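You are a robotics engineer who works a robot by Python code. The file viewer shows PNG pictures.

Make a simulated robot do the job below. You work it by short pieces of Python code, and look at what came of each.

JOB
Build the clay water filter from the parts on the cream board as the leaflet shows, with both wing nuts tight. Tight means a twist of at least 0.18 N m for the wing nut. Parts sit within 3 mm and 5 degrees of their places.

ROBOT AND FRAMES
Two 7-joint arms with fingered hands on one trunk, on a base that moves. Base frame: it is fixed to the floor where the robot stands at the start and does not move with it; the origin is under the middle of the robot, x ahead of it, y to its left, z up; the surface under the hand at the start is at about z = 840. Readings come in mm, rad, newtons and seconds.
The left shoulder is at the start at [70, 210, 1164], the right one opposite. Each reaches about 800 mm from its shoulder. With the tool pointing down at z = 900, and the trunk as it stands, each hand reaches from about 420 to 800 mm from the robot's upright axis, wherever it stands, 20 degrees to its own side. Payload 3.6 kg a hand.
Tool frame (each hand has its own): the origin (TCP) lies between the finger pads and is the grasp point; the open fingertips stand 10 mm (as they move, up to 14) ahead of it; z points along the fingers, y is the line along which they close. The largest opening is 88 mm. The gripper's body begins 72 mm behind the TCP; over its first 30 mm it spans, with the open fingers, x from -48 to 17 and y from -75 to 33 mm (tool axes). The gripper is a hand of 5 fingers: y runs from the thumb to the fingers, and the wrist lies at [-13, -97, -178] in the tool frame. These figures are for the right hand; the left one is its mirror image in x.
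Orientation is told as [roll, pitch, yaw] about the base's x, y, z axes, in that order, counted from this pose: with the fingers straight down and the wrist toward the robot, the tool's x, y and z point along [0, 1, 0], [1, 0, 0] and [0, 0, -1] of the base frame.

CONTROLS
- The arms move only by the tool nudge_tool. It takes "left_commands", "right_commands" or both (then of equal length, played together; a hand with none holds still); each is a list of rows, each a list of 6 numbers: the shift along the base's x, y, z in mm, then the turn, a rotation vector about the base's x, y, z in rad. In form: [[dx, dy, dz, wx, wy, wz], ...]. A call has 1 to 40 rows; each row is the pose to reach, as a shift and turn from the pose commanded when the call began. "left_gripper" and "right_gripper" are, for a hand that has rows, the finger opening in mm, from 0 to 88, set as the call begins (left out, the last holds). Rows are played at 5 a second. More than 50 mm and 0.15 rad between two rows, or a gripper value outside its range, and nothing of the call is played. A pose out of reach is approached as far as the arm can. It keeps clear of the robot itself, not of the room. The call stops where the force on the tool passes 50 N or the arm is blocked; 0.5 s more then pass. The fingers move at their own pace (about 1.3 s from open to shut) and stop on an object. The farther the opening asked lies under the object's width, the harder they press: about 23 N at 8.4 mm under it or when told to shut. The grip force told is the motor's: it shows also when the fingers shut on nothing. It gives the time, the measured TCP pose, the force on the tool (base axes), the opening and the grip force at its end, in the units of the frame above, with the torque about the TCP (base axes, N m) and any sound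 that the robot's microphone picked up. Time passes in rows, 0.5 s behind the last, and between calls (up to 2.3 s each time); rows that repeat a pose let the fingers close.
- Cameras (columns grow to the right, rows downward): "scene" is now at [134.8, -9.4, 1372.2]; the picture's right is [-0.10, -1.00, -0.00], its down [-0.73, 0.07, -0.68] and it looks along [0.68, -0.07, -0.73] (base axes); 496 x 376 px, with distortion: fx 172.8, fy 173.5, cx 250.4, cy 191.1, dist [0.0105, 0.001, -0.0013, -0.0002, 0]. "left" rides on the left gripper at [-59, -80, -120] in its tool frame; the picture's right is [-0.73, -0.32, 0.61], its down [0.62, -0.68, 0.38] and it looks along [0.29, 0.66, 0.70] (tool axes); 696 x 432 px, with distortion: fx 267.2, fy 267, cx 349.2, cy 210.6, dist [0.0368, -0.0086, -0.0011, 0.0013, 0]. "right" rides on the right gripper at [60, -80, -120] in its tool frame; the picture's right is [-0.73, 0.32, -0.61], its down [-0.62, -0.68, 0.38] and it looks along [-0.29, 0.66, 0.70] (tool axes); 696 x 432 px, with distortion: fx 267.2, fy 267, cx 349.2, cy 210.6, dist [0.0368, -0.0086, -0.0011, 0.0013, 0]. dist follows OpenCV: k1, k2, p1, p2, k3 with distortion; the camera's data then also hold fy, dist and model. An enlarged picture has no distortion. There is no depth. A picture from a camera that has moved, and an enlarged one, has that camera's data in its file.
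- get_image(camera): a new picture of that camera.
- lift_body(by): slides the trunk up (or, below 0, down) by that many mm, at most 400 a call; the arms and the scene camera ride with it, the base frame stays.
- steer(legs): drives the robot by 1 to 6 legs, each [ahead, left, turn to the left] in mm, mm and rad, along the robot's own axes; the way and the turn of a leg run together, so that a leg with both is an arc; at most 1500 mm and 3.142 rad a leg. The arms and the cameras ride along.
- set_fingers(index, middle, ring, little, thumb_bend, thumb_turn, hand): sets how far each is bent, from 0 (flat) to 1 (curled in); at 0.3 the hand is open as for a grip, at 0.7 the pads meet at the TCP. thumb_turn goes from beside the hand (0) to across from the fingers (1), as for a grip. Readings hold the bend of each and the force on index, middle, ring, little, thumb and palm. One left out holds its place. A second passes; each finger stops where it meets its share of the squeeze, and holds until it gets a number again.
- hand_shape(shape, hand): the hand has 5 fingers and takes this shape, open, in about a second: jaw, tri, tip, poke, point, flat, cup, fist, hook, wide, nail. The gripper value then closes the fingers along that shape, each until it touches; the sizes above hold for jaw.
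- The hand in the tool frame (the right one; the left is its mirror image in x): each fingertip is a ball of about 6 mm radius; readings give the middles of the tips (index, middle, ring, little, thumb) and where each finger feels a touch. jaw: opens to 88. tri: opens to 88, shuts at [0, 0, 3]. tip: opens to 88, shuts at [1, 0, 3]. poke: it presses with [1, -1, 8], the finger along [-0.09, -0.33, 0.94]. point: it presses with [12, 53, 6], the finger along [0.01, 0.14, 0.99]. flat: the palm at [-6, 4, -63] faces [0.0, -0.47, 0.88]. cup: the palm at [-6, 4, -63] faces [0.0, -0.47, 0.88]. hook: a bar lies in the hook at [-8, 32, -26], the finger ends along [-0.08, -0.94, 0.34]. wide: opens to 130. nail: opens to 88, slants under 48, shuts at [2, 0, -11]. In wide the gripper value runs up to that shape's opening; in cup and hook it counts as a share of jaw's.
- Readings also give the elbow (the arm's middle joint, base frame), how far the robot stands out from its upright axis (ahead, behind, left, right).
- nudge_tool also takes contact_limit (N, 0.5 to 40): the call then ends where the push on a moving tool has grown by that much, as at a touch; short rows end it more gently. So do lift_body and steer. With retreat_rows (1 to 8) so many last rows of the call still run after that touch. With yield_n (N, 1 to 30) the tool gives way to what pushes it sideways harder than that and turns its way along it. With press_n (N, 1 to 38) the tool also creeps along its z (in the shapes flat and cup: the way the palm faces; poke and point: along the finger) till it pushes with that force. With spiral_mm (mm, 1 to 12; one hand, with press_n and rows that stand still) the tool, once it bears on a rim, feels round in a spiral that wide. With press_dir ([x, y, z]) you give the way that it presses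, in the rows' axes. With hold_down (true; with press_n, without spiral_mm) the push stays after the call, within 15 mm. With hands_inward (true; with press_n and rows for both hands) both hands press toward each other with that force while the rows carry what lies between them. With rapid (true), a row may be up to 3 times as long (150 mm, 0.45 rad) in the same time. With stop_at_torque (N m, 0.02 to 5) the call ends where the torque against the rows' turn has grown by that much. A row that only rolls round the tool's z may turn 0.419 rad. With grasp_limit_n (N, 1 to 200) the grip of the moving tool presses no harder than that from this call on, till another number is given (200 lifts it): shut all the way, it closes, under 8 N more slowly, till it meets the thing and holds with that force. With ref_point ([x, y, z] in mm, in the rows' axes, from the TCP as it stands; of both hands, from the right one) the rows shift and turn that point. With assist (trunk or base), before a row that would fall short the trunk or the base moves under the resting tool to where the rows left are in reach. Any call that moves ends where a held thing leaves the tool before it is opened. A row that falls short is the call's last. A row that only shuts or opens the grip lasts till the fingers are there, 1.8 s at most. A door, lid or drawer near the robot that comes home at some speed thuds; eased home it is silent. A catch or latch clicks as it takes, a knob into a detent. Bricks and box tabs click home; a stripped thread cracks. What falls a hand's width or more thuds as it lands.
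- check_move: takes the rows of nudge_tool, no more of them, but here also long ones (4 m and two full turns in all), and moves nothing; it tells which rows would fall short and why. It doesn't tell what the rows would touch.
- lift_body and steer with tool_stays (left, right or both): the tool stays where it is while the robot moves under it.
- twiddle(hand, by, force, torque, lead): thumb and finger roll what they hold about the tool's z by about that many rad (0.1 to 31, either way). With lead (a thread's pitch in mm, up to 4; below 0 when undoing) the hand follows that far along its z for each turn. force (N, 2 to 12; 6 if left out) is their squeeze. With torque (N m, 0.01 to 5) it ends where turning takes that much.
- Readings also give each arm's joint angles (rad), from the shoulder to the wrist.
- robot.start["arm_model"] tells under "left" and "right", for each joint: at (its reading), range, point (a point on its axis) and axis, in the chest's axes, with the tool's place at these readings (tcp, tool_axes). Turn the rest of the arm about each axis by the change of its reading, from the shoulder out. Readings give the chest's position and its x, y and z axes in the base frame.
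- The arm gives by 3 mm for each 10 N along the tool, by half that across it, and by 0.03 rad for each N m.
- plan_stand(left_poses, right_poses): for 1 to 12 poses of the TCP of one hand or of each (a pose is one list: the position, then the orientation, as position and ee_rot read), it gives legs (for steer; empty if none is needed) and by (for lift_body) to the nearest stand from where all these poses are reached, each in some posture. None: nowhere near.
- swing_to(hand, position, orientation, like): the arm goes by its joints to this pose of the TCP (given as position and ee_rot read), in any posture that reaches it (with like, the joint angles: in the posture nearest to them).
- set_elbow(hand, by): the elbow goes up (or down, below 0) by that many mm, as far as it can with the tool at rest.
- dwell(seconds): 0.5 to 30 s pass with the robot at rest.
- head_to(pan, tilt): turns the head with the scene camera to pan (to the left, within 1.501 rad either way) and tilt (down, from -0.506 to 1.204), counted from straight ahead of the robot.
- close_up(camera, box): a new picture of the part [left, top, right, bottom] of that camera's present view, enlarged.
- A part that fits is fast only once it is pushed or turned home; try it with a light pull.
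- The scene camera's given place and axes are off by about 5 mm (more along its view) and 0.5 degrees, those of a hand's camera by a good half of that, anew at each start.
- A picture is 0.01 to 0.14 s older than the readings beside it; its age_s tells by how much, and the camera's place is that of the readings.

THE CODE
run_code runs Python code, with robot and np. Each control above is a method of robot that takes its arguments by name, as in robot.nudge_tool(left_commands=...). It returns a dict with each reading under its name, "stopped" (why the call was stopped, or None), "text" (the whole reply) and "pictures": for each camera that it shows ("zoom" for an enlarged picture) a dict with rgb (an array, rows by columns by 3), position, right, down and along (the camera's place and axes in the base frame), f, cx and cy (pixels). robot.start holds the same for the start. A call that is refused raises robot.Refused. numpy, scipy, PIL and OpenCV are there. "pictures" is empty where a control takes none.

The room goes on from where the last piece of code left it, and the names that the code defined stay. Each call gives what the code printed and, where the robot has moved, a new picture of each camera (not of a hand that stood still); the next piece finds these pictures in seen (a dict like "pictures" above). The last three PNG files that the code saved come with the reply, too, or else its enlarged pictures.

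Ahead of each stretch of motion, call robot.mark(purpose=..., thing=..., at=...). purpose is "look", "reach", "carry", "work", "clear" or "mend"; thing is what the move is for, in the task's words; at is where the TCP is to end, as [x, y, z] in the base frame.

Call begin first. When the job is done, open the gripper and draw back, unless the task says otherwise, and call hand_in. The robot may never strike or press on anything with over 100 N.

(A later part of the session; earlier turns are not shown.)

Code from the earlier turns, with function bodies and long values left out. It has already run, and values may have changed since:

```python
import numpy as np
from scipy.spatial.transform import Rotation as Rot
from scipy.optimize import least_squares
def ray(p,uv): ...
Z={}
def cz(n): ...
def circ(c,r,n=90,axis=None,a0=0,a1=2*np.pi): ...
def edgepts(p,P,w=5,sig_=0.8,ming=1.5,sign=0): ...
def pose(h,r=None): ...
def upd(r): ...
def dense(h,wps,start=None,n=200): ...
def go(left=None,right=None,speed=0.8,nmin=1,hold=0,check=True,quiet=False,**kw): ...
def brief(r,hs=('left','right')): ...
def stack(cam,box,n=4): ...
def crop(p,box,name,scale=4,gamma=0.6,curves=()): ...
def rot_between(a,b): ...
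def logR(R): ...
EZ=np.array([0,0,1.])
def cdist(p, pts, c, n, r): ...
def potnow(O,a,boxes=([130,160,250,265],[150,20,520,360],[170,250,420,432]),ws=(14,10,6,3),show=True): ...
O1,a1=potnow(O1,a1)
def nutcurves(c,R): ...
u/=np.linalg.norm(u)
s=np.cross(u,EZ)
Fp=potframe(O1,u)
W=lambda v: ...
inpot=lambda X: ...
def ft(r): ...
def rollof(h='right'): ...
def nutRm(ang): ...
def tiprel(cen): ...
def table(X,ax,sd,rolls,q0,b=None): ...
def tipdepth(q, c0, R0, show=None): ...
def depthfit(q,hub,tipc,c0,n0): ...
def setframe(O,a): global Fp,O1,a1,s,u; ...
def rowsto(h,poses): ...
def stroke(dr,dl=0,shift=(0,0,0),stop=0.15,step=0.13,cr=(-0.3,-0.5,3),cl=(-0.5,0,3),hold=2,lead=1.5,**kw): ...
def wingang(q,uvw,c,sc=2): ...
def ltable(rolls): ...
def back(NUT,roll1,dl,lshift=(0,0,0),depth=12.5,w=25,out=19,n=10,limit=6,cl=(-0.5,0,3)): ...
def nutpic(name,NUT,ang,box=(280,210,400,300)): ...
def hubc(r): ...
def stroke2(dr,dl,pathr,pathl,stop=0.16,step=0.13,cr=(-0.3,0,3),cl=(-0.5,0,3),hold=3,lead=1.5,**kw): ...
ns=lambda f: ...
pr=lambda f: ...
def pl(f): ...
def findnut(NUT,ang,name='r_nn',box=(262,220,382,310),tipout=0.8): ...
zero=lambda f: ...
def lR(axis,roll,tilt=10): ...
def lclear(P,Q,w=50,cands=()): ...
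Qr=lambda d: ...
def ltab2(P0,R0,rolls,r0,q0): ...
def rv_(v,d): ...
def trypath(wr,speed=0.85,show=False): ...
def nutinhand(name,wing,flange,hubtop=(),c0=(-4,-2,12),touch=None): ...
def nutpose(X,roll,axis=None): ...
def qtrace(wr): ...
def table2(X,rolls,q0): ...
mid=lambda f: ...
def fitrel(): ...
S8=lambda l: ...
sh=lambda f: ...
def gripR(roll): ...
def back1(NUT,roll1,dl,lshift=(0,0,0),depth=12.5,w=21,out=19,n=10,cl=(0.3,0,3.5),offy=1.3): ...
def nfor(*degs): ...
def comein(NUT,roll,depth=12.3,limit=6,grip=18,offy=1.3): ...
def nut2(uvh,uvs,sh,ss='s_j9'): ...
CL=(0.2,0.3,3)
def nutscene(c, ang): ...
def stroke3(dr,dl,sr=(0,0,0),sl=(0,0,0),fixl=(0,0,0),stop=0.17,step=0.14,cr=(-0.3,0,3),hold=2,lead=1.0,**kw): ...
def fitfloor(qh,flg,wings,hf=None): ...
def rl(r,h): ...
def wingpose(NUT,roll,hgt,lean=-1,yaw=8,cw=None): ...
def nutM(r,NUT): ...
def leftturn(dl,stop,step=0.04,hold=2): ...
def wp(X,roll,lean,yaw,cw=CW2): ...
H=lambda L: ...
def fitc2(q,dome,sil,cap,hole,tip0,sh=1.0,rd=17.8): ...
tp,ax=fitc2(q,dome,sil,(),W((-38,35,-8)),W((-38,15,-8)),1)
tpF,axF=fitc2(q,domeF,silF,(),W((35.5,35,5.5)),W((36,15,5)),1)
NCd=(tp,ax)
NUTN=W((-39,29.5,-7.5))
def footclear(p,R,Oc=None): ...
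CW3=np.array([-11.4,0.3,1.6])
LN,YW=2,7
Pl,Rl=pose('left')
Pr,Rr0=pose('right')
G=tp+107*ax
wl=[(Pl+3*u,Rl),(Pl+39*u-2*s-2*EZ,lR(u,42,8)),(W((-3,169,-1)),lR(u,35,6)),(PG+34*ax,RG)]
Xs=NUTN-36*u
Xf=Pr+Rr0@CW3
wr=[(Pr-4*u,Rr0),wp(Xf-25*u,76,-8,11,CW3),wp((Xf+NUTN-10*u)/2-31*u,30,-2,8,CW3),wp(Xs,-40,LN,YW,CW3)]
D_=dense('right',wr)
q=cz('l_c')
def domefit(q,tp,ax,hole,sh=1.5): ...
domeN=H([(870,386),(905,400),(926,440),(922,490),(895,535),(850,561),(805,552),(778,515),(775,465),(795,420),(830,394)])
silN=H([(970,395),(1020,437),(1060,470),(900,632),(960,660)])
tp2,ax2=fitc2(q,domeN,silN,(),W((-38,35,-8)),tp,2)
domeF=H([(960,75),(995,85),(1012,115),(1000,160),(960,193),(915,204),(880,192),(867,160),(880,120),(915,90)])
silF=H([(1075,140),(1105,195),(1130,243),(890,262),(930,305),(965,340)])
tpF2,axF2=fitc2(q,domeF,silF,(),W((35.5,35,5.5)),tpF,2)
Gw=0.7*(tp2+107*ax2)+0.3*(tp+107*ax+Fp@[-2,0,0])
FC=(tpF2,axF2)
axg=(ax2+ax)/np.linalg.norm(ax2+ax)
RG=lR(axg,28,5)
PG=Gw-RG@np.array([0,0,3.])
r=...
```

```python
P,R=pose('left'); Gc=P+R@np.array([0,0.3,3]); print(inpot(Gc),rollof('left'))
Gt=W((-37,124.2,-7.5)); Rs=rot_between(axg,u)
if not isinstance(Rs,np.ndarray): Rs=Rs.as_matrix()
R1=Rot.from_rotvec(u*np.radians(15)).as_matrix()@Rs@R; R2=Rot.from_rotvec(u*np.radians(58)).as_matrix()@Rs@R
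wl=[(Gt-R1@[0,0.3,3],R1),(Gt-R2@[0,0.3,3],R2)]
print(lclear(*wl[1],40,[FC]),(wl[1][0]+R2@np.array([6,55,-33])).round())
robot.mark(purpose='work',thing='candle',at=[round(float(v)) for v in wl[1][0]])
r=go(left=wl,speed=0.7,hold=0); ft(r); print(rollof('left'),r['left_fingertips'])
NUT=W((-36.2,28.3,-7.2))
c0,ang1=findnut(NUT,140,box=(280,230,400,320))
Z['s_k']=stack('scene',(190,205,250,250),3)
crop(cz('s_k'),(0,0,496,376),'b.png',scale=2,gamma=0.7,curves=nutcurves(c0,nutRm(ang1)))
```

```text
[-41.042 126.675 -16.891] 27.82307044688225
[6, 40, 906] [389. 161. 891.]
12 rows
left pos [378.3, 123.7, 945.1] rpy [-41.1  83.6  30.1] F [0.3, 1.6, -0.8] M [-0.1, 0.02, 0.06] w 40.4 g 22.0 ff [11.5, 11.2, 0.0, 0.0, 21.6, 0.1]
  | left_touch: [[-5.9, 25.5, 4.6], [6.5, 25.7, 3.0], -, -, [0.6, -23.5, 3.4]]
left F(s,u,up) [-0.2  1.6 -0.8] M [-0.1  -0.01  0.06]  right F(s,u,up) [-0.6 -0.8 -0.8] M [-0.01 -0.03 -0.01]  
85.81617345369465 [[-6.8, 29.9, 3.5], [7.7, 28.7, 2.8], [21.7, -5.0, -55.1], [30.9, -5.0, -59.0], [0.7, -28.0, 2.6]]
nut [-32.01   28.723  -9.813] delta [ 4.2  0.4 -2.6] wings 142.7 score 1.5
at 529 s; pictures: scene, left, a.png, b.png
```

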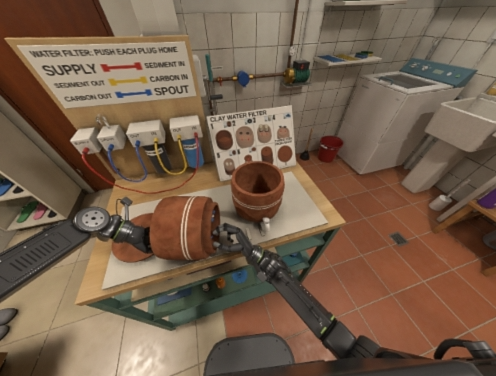

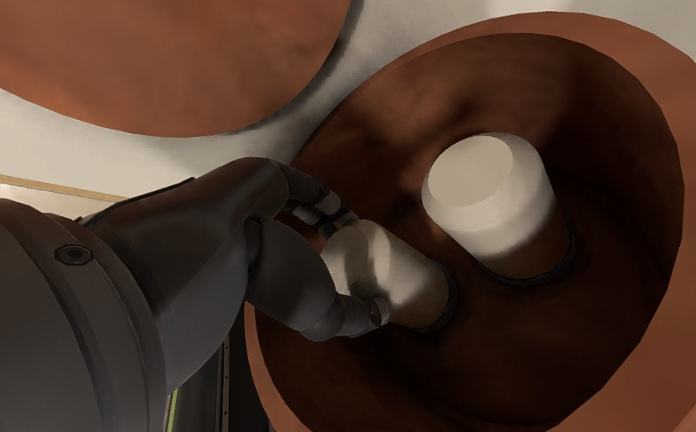

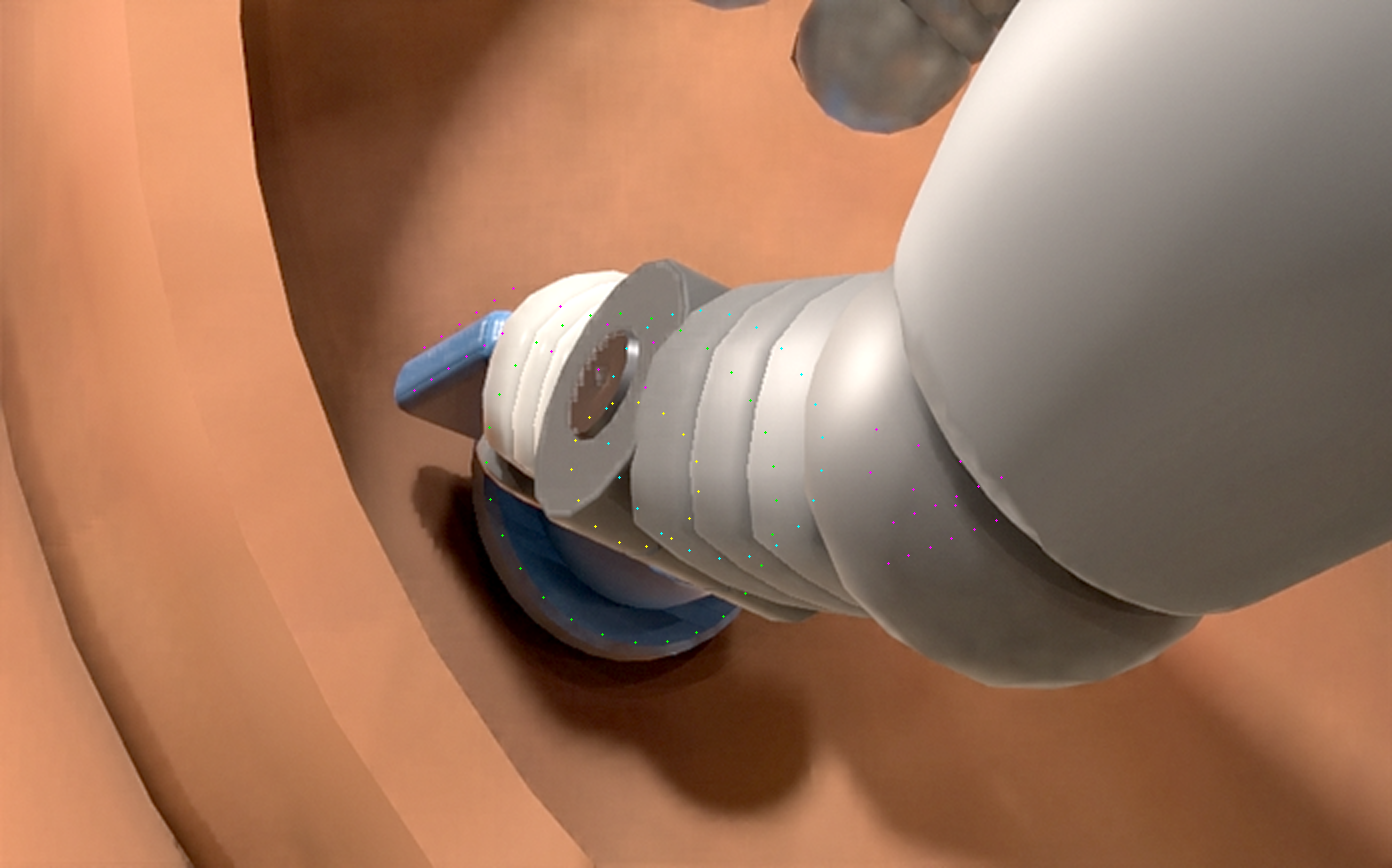

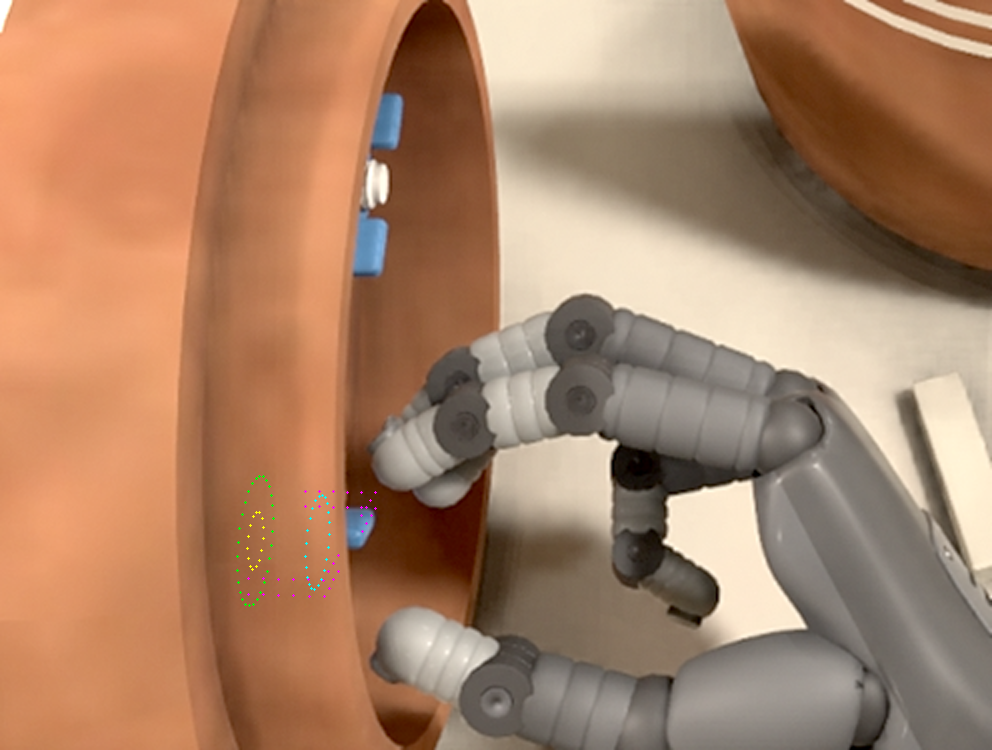

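```python
def handnut(q,fl,pts,c0,ang,qs=None,spts=(),h0=28.3):
    def f(x):
        c=W(x[:3]); R=nutRm(x[3]); res=[cdist(q,fl,c,u,12)/0.25,[(x[1]-h0)/1.0]]
        for qq,L,sg in ((q,pts,0.4),(qs,spts,0.8)):
            for uv,X in L:
                o,d=ray(qq,uv); res.append(np.cross(d,c+R@np.array(X)-o)/sg)
        return np.concatenate(res)
    s_=least_squares(f,np.r_[inpot(c0),ang]); x=s_.x; print(x.round(1),s_.fun.round(1)); return W(x[:3]),x[3]
q=cz('r_nn'); qs=cz('s_k')
c0,ang1=handnut(q,H([(473,490),(485,550),(520,605),(570,645),(630,661),(690,647),(735,615)]),[(H((396,398)),(19.6,0,4.5)),(H((503,316)),(19.4,0,18))],NUT,142,qs,[(H((373,511)),(-19.4,0,18)),(H((367,544)),(-8.5,0,18))])
crop(q,(0,0,q['rgb'].shape[1],q['rgb'].shape[0]),'a.png',scale=2,gamma=0.7,curves=nutcurves(c0,nutRm(ang1)))
print(r['right_position'],rollof(),inpot(pose('right')[0]+pose('right')[1]@CW3))
```

```text
[-34.2  27.5 -10.7 142.8] [-0.2  0.2 -0.2 -0.2 -0.2 -0.4  0.7 -0.8  1.1 -0.9 -2.3 -1.2  1.   2.1 -0.9  0.8 -0.5  0.3 -1.9  0. ]
[327.7, -0.1, 953.7] -39.608725050616215 [-36.806  -4.615  -5.343]
at 529 s; pictures: a.png
```

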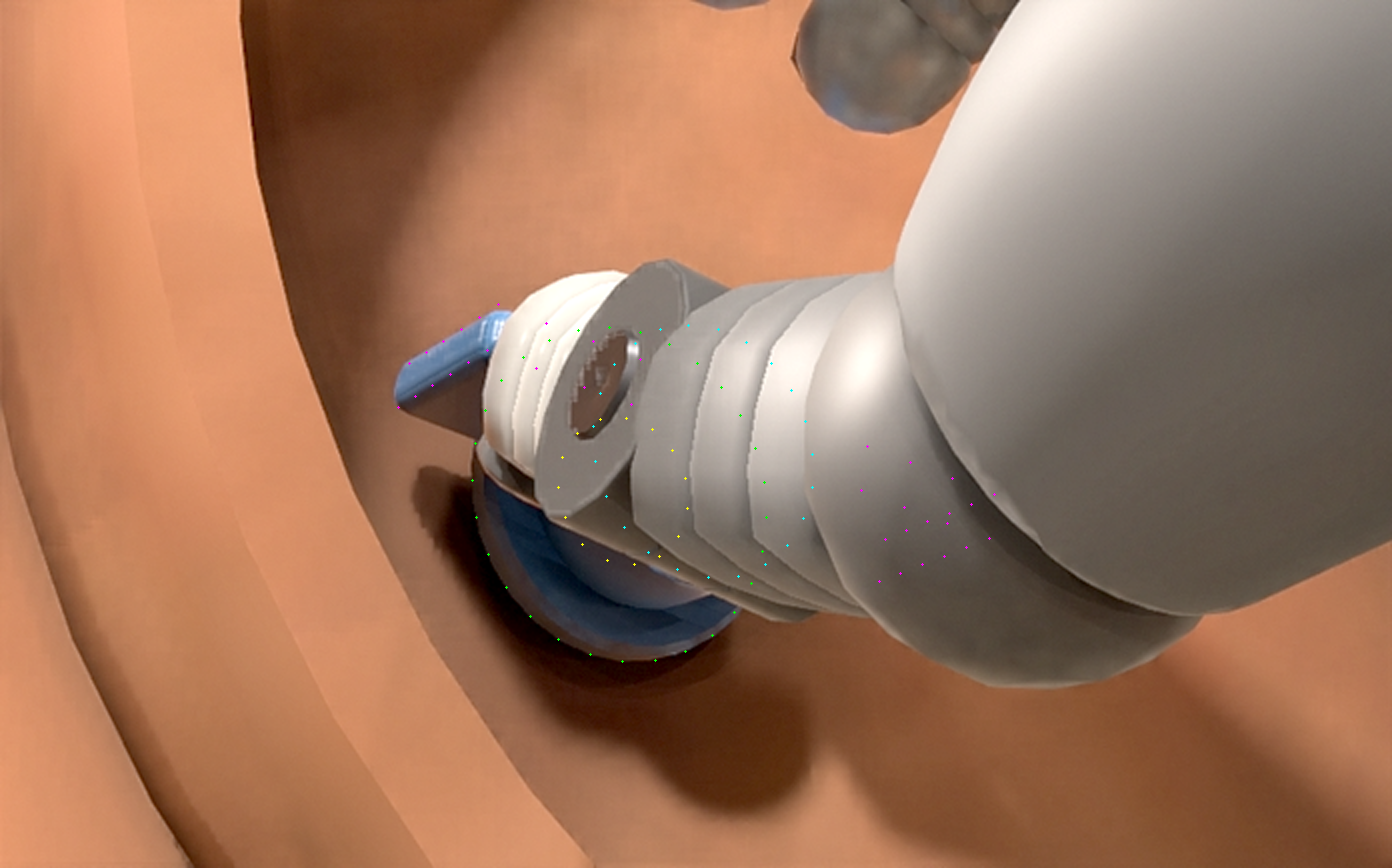

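```python
NUT=W((-34.7,27.8,-10.2))
CW3=np.array([-11.6,0,1.3])
def enter(NUT,roll,hgt=10.6,limit=4,**kw):
    p,R=wp(NUT-hgt*u,roll,LN,YW,CW3); robot.mark(purpose='reach',thing='wing nut',at=[round(float(v)) for v in p])
    r=go(right=[(p-15*u,R),(p,R)],speed=0.6,nmin=6,contact_limit=limit,**kw); ft(r); return r
r=enter(NUT,-43)
Z['s_k']=stack('scene',(190,205,250,250),3)
crop(cz('s_k'),(0,0,496,376),'b.png',scale=2,gamma=0.7,curves=nutcurves(NUT,nutRm(ang1)))
Z['r_nn']=stack('right',(280,210,400,300),2); q=cz('r_nn')
crop(q,(0,0,q['rgb'].shape[1],q['rgb'].shape[0]),'a.png',scale=2,gamma=0.7,curves=nutcurves(NUT,nutRm(ang1)))
```

```text
6 rows
right pos [336.6, 20.5, 948.5] rpy [ 94.9 -43.3 -16.2] F [1.0, -0.1, 0.5] M [0.01, 0.03, 0.02] w 19.9 g 0.1 ff [0.1, 0.1, 0.0, 0.1, 0.0, 0.0]
left F(s,u,up) [ 0.3  0.3 -1.5] M [-0.05  0.02  0.02]  right F(s,u,up) [1.  0.2 0.5] M [-0.    0.03  0.02]
at 530 s; pictures: scene, right, b.png, a.png
```

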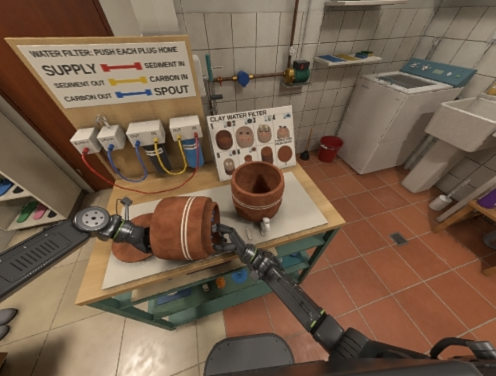

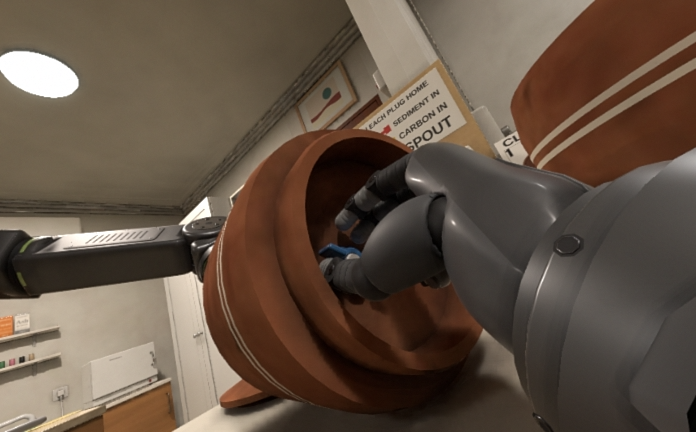

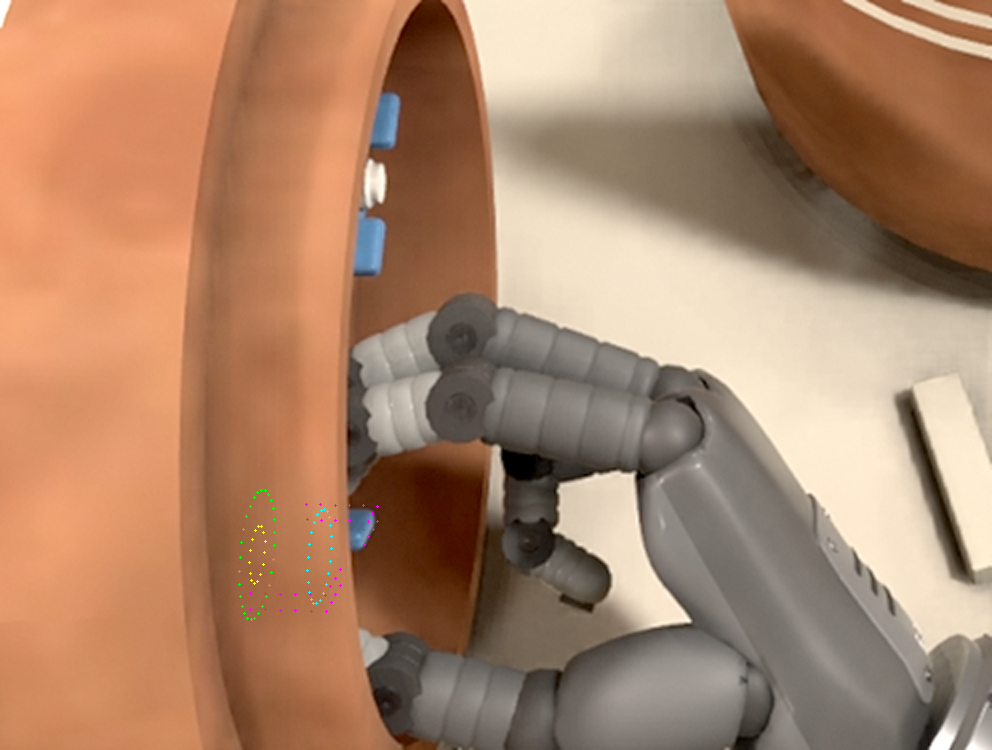

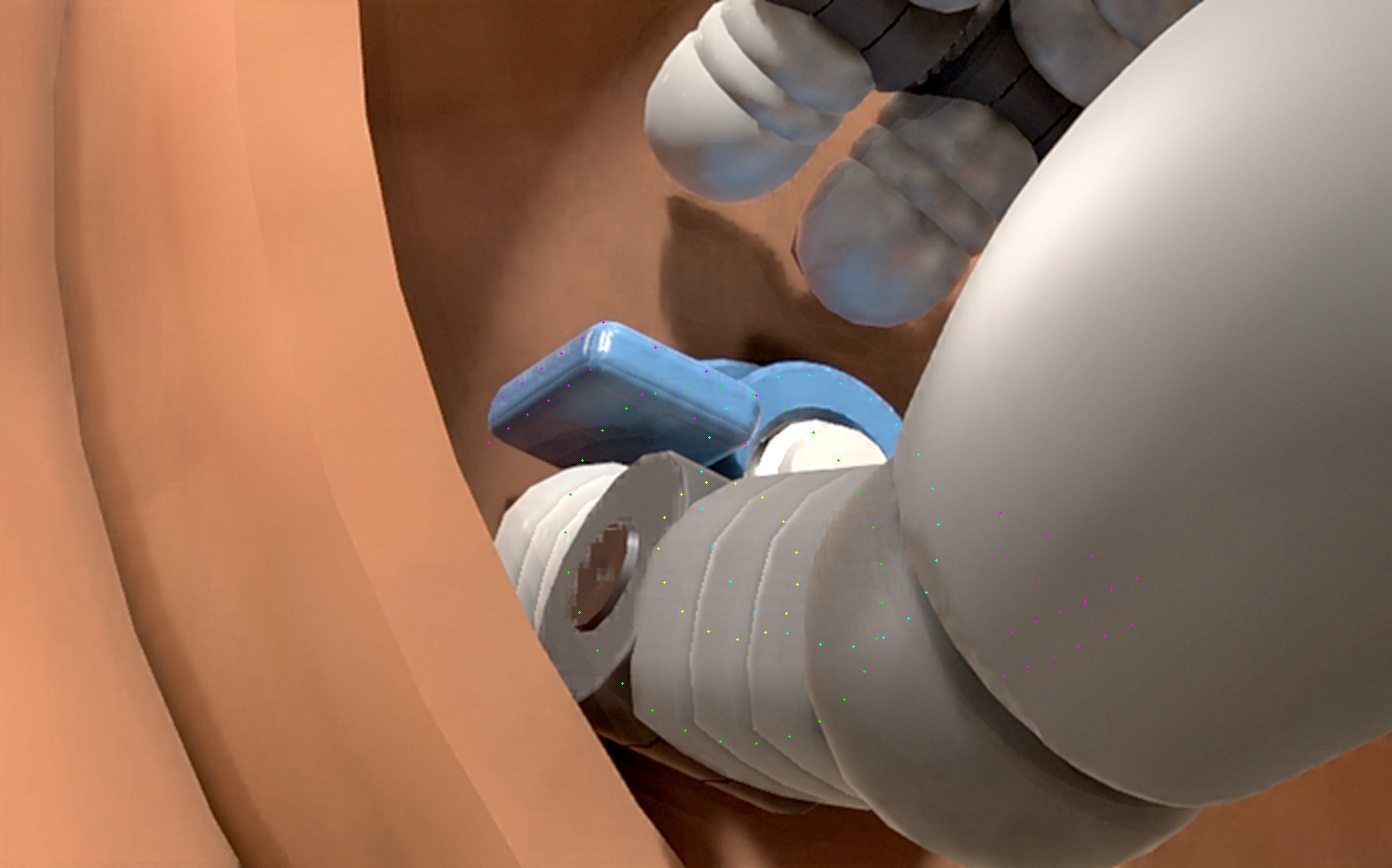

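```python
robot.mark(purpose='work',thing='wing nut',at=[round(float(v)) for v in wp(NUT-10*u,94,LN,YW,CW3)[0]])
r=stroke3(137,58,cr=CW3+[0.3,0.6,0],sr=(-0.4,0,0.8),stop=0.17,step=0.14,lead=1.0,hold=1)
print(r['right_fingertips'],r['left_fingertips'])
Z['s_k']=stack('scene',(190,205,250,250),3)
P,R=pose('right'); NUT=P+R@CW3+10.6*u; print(inpot(NUT))
crop(cz('s_k'),(0,0,496,376),'b.png',scale=2,gamma=0.7,curves=nutcurves(NUT,nutRm(20)))
Z['r_nn']=stack('right',(280,210,400,300),2); q=cz('r_nn')
crop(q,(0,0,q['rgb'].shape[1],q['rgb'].shape[0]),'a.png',scale=2,gamma=0.7,curves=nutcurves(NUT,nutRm(20)))
```

```text
left pos [377.6, 123.6, 944.2] rpy [-87.4  27.8 -13.5] F [-0.3, 0.5, 0.0] M [-0.02, 0.07, -0.07] w 39.9 g 22.3 ff [10.9, 11.6, 0.1, 0.1, 22.1, 0.1]
right pos [354.7, 14.0, 941.7] rpy [-113.1   85.8  131. ] F [-0.3, 0.5, -0.9] M [0.02, -0.04, -0.02] w 20.4 g 0.9 ff [0.0, 0.0, 2.1, 0.0, 0.1, 0.1]
  | left_touch: [[-5.8, 26.1, 3.1], [6.0, 27.1, 2.4], -, -, [2.4, -24.4, 3.2]] / right_touch: [-, -, [-24.2, 5.8, -0.6], -, -]
left F(s,u,up) [-0.4  0.4  0. ] M [-0.04  0.06 -0.07]  right F(s,u,up) [-0.4  0.4 -0.9] M [ 0.03 -0.03 -0.02]  
rolls 93.7 27.9 [-23.219  14.68   -8.9  ] [-37.637 125.715  -6.4  ]
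[[5.6, 20.5, 3.2], [-8.7, 20.6, 2.8], [-22.5, 10.4, -1.5], [-28.1, -12.3, -49.5], [-0.7, -14.0, 2.3]] [[-6.8, 29.9, 3.5], [7.1, 30.6, 4.1], [21.8, -3.7, -55.1], [30.9, -5.0, -59.0], [1.9, -27.9, 2.0]]
[-34.564  27.902  -8.076]
at 535 s; pictures: scene, right, left, b.png, a.png
```

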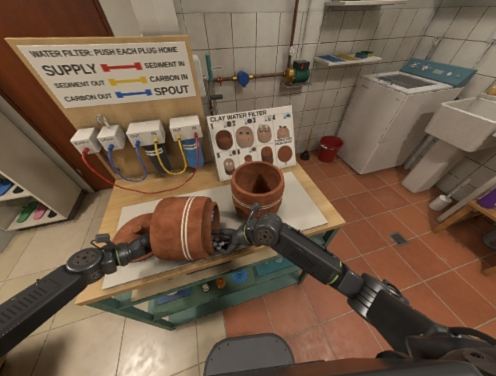

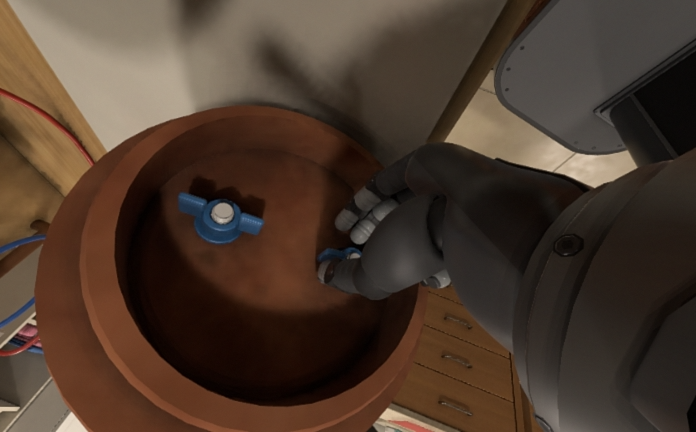

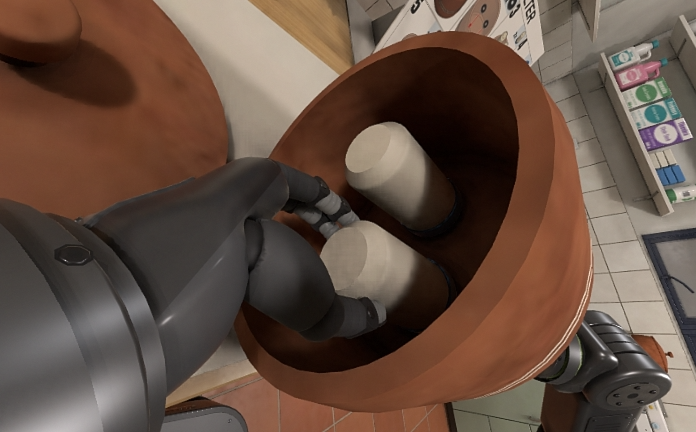

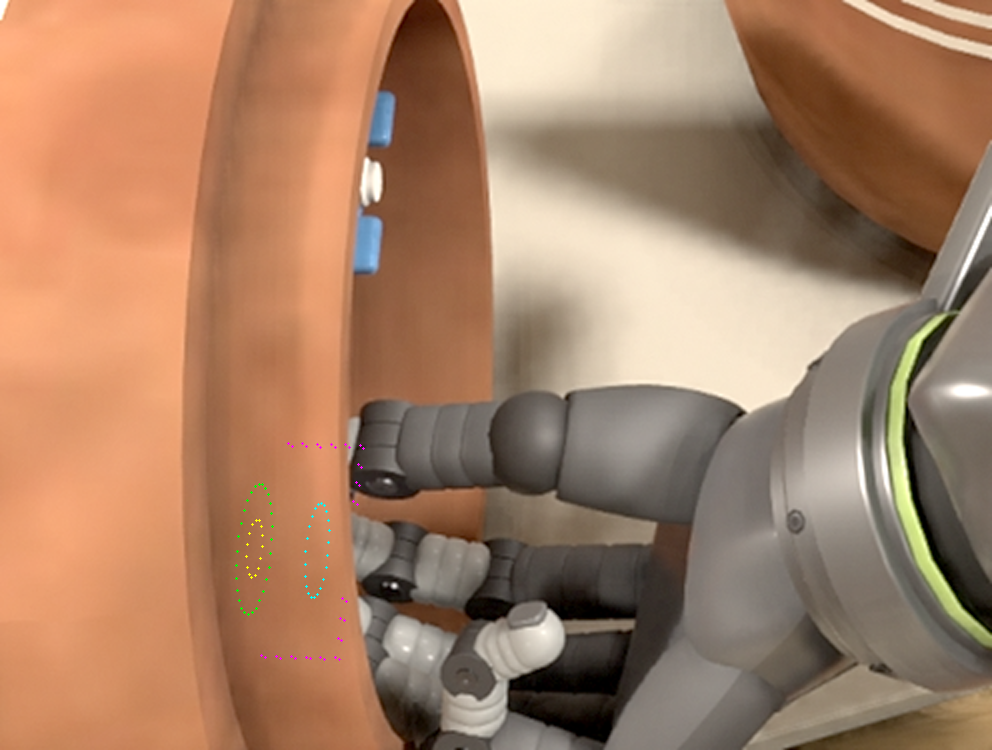

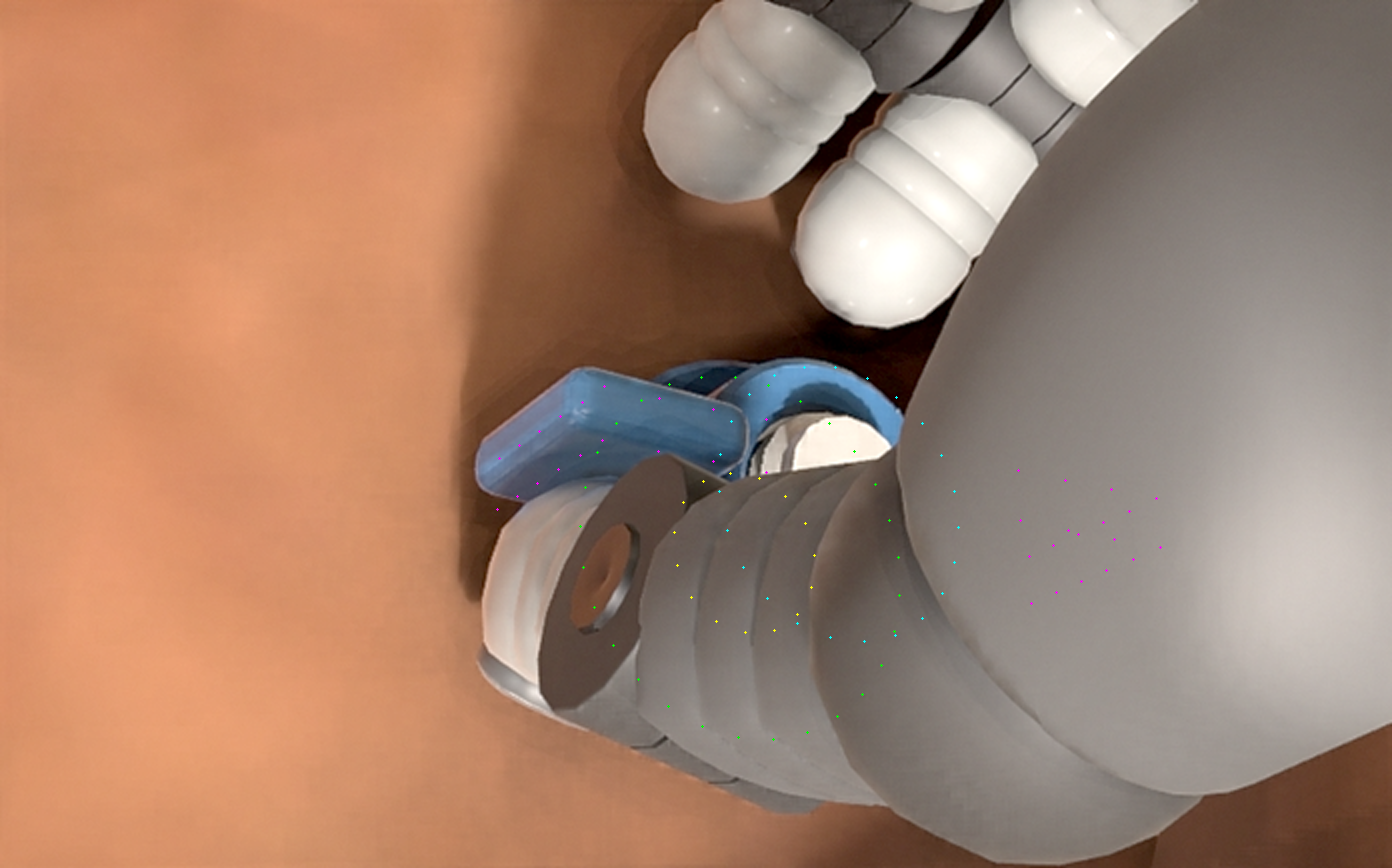

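```python
sm=lambda x:(lambda t:t*t*(3-2*t))(np.clip(x,0,1))
def backd(NUT1,roll1,dl,out=22,lshift=(0,0,0),n=22):
    P,R=pose('right'); X0=P+R@CW3; r0=rollof(); Pl,Rl=pose('left'); Xl=Pl+Rl@np.array(CL); X1=NUT1-10.6*u
    rr=[];rl=[]; ts=np.arange(1,n+1)/n
    # roll: a few degrees at once to leave the wings, the rest once the tips are out
    v=np.minimum(np.minimum(np.array([0.3,0.3,0.45,0.75]+[1]*(n-4)),(n-np.arange(n))/3.0),1); fr=np.cumsum(v)/v.sum()
    for k,t in enumerate(ts):
        o=out*sm((k+1)/4.2)-4*sm((t-0.85)/0.15)
        p,Rr=wp(X0+(X1-X0)*sm((t-0.15)/0.7)-o*u,r0+(roll1-r0)*fr[k],LN,YW,CW3); rr.append(list(p-P)+list(logR(Rr@R.T)))
        f=sm((t-0.17)/0.75); Q=Rot.from_rotvec(u*np.radians(dl)*f).as_matrix()
        rl.append(list(Xl+Q@(Pl-Xl)-Pl+Fp@np.array(lshift,float)*f)+list(logR(Q)))
    t=robot.check_move(right_commands=rr,left_commands=rl)['text']
    if 'every row is in reach' not in t or 'fall' in t: print('CHECK',t); raise RuntimeError
    robot.mark(purpose='reach',thing='wing nut',at=[round(float(v)) for v in P+rr[-1][:3]])
    r=upd(robot.nudge_tool(right_commands=rr,left_commands=rl)); brief(r); ft(r); print('rolls',rollof().round(1),rollof('left').round(1),r['right_fingertips']); return r
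def looknut(NUT,ang):
    Z['s_k']=stack('scene',(190,205,250,250),3)
    crop(cz('s_k'),(0,0,496,376),'b.png',scale=2,gamma=0.7,curves=nutcurves(NUT,nutRm(ang)))
    Z['r_nn']=stack('right',(280,220,400,310),2); q=cz('r_nn')
    crop(q,(0,0,q['rgb'].shape[1],q['rgb'].shape[0]),'a.png',scale=2,gamma=0.7,curves=nutcurves(NUT,nutRm(ang)))
# stem protrusion of both nuts, for the record
Z['r_far']=stack('right',(170,175,280,255),3); q=cz('r_far'); crop(q,(0,0,q['rgb'].shape[1],q['rgb'].shape[0]),'c.png',scale=2,gamma=0.7)
NUT=W((-34.5,28.4,-9.3))
r=backd(NUT,-42,58)
looknut(NUT,141)
```

```text
left pos [378.6, 123.8, 944.6] rpy [-41.5  83.5  29.8] F [0.4, -0.5, -0.3] M [-0.06, 0.02, 0.01] w 39.8 g 21.6 ff [11.8, 12.4, 0.0, 0.0, 21.8, 0.0]
right pos [332.0, 2.6, 950.0] rpy [ 95.5 -42.1 -16.5] F [-0.5, 0.3, 0.6] M [-0.02, -0.06, 0.01] w 20.3 g 0.0 ff [0.0, 0.0, 0.0, 0.0, 0.1, 0.0]
  | left_touch: [[-6.9, 25.2, 4.4], [5.8, 25.7, 3.2], -, -, [0.7, -24.1, 2.9]]
left F(s,u,up) [ 0.5 -0.3 -0.3] M [-0.06 -0.    0.01]  right F(s,u,up) [-0.6  0.1  0.6] M [ 0.   -0.06  0.01]  
rolls -42.1 85.7 [[5.6, 20.5, 3.2], [-8.7, 20.6, 2.8], [-22.5, 13.1, -0.4], [-28.1, -12.3, -49.5], [-0.7, -14.0, 2.3]]
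at 540 s; pictures: scene, right, left, c.png, b.png, a.png
```

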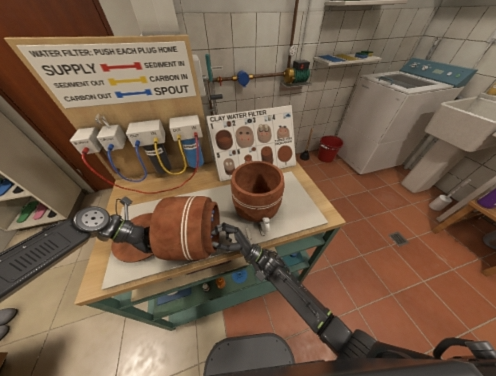

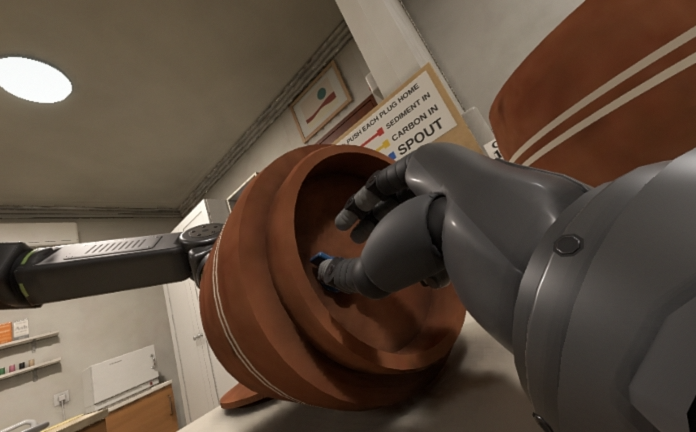

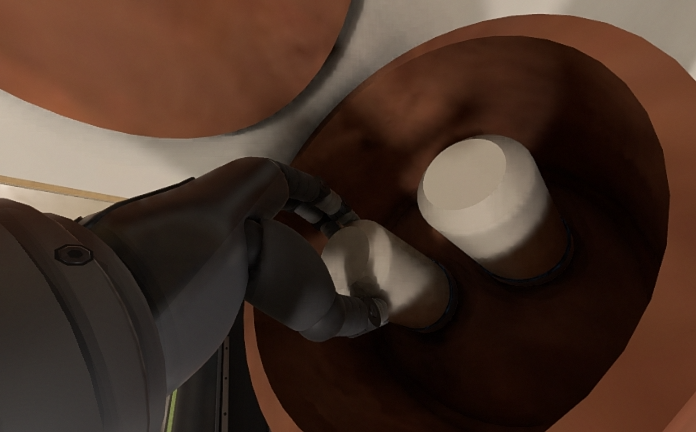

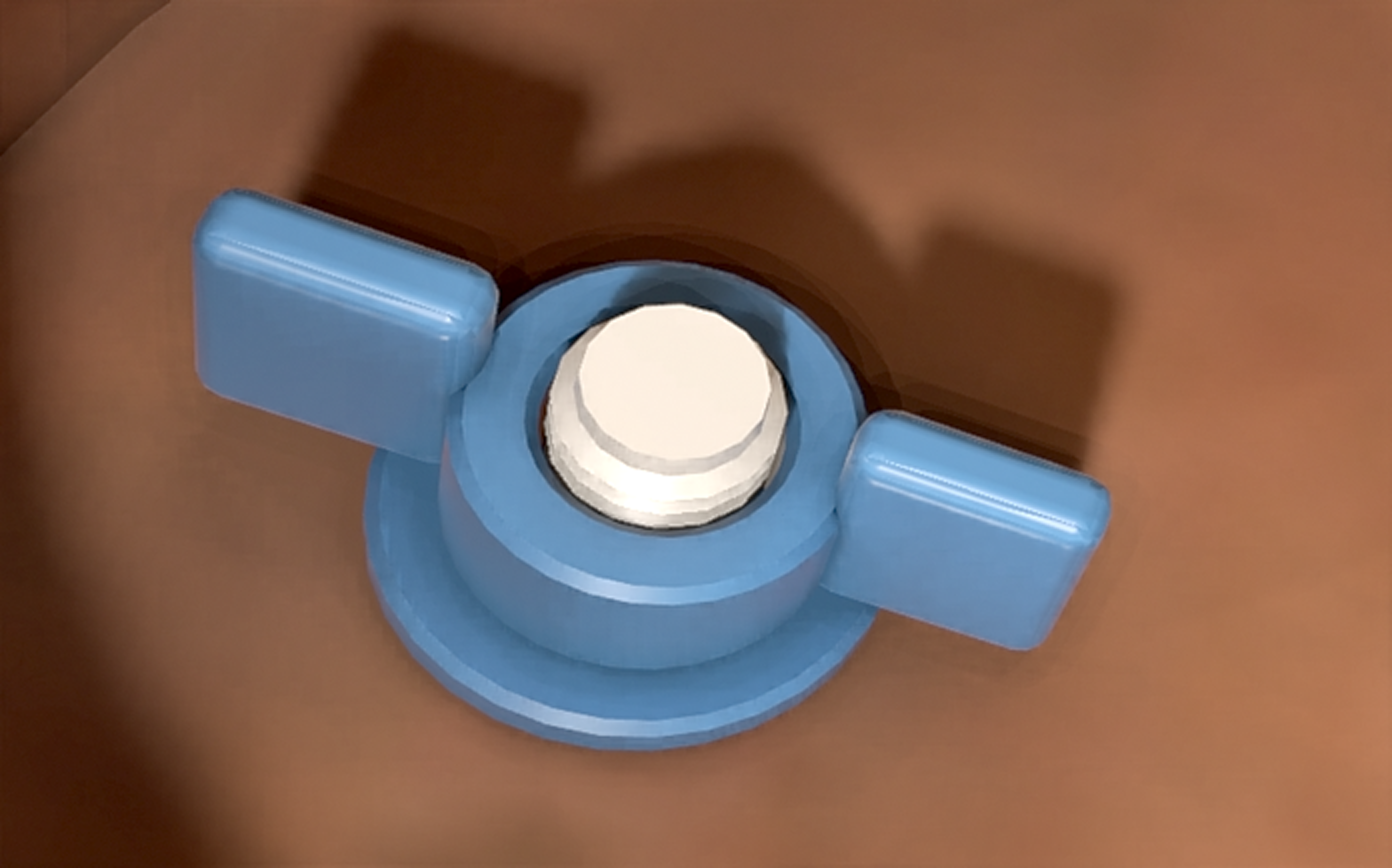

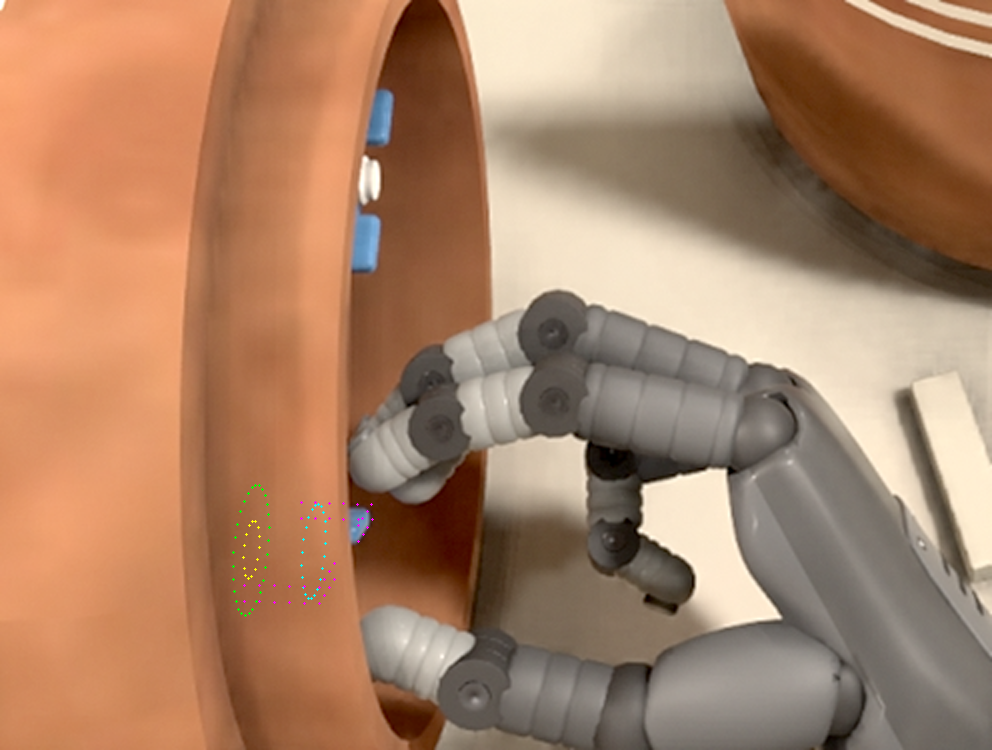

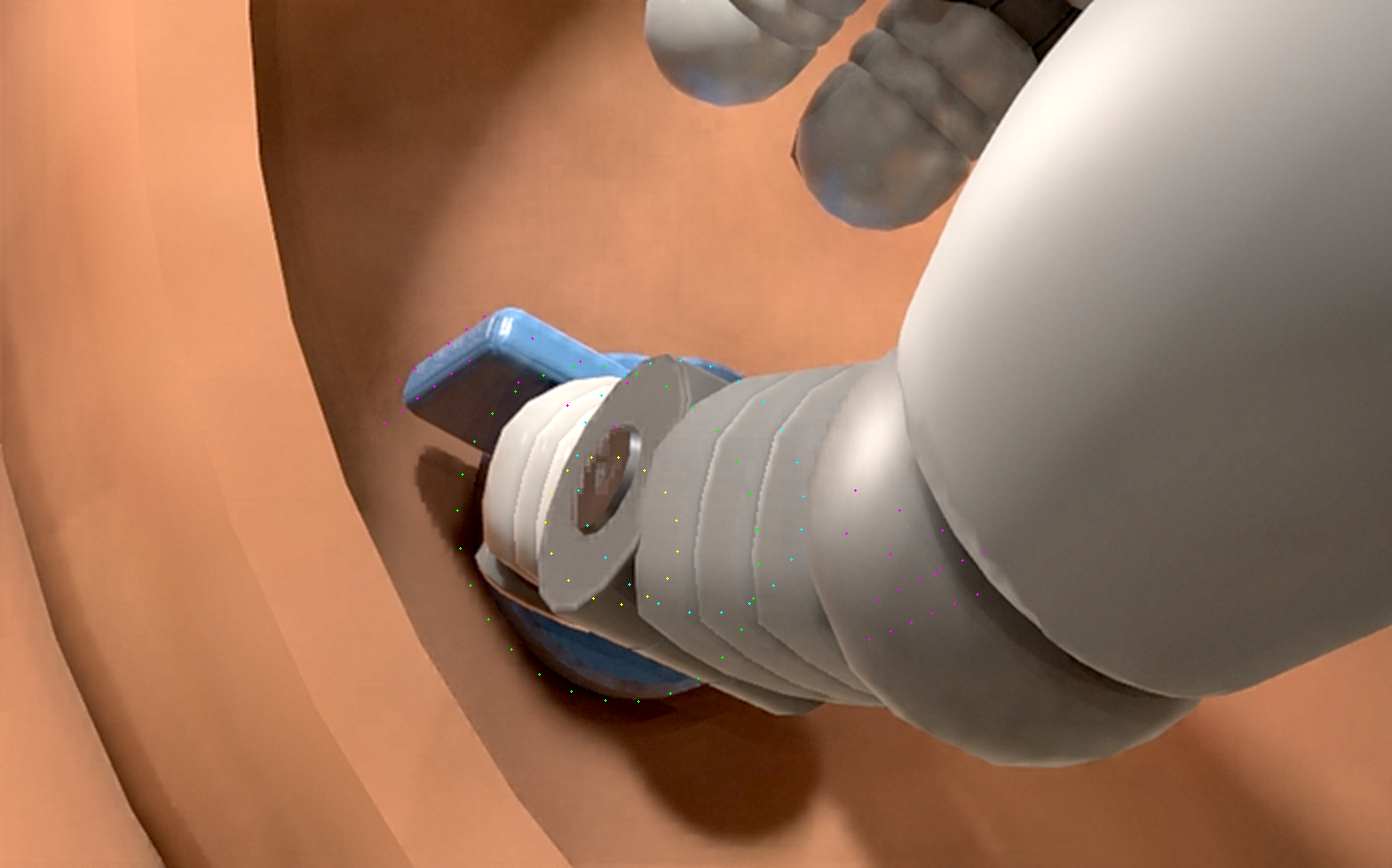

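```python
NUT=W((-34.4,27.9,-9.6))
r=enter(NUT,-42)
if not r['stopped']:
    robot.mark(purpose='work',thing='wing nut',at=[round(float(v)) for v in wp(NUT-10*u,94,LN,YW,CW3)[0]])
    r=stroke3(136,58,cr=CW3+[0.3,0.6,0],sr=(0.2,0,0.0),stop=0.15,step=0.14,lead=1.0,hold=1)
    print(r['right_fingertips'],r['left_fingertips'])
    P,R=pose('right'); NUT=P+R@CW3+10.6*u; print(inpot(NUT),round(nutM(r,NUT),3))
looknut(NUT,90+23-rollof())
```

```text
6 rows
right pos [336.5, 21.3, 948.6] rpy [ 95.5 -42.  -16.6] F [-0.3, 0.0, 0.5] M [0.02, -0.02, 0.01] w 20.3 g 0.0 ff [0.0, 0.1, 0.0, 0.0, 0.0, 0.0]
left F(s,u,up) [ 0.4  0.1 -0.2] M [-0.03  0.02  0.02]  right F(s,u,up) [-0.3 -0.1  0.5] M [ 0.03 -0.01  0.01]  
left pos [377.4, 123.7, 944.5] rpy [-87.5  27.8 -13.6] F [0.0, 1.8, -4.9] M [0.07, 0.12, 0.02] w 39.8 g 21.8 ff [11.4, 13.4, 0.0, 0.0, 21.5, 0.0]
right pos [354.0, 16.4, 940.5] rpy [-107.6   85.9  136.4] F [0.2, -1.3, -1.0] M [-0.01, -0.05, 0.03] w 19.9 g 0.7 ff [0.1, 0.0, 0.9, 0.0, 0.1, 0.0]
  | left_touch: [[-6.4, 26.3, 2.2], [5.8, 27.1, 2.9], -, -, [1.4, -24.4, 2.9]] / right_touch: [-, -, [-26.0, 8.4, 0.0], -, -]
left F(s,u,up) [-0.6  1.7 -4.9] M [0.03 0.14 0.02]  right F(s,u,up) [ 0.6 -1.2 -1. ] M [ 0.01 -0.05  0.03]  
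rolls 93.7 28.0 [-24.67   16.717 -10.1  ] [-37.859 125.744  -6.1  ]
[[5.6, 20.5, 3.2], [-8.7, 20.6, 2.8], [-23.8, 13.1, 1.1], [-28.1, -12.3, -49.5], [-0.2, -13.1, 3.0]] [[-7.1, 29.6, 4.0], [6.7, 29.7, 3.7], [21.8, -3.7, -55.1], [30.9, -5.0, -59.0], [1.3, -27.7, 1.1]]
[-36.006  29.976  -9.279] -0.04
at 549 s; pictures: scene, right, left, b.png, a.png
```

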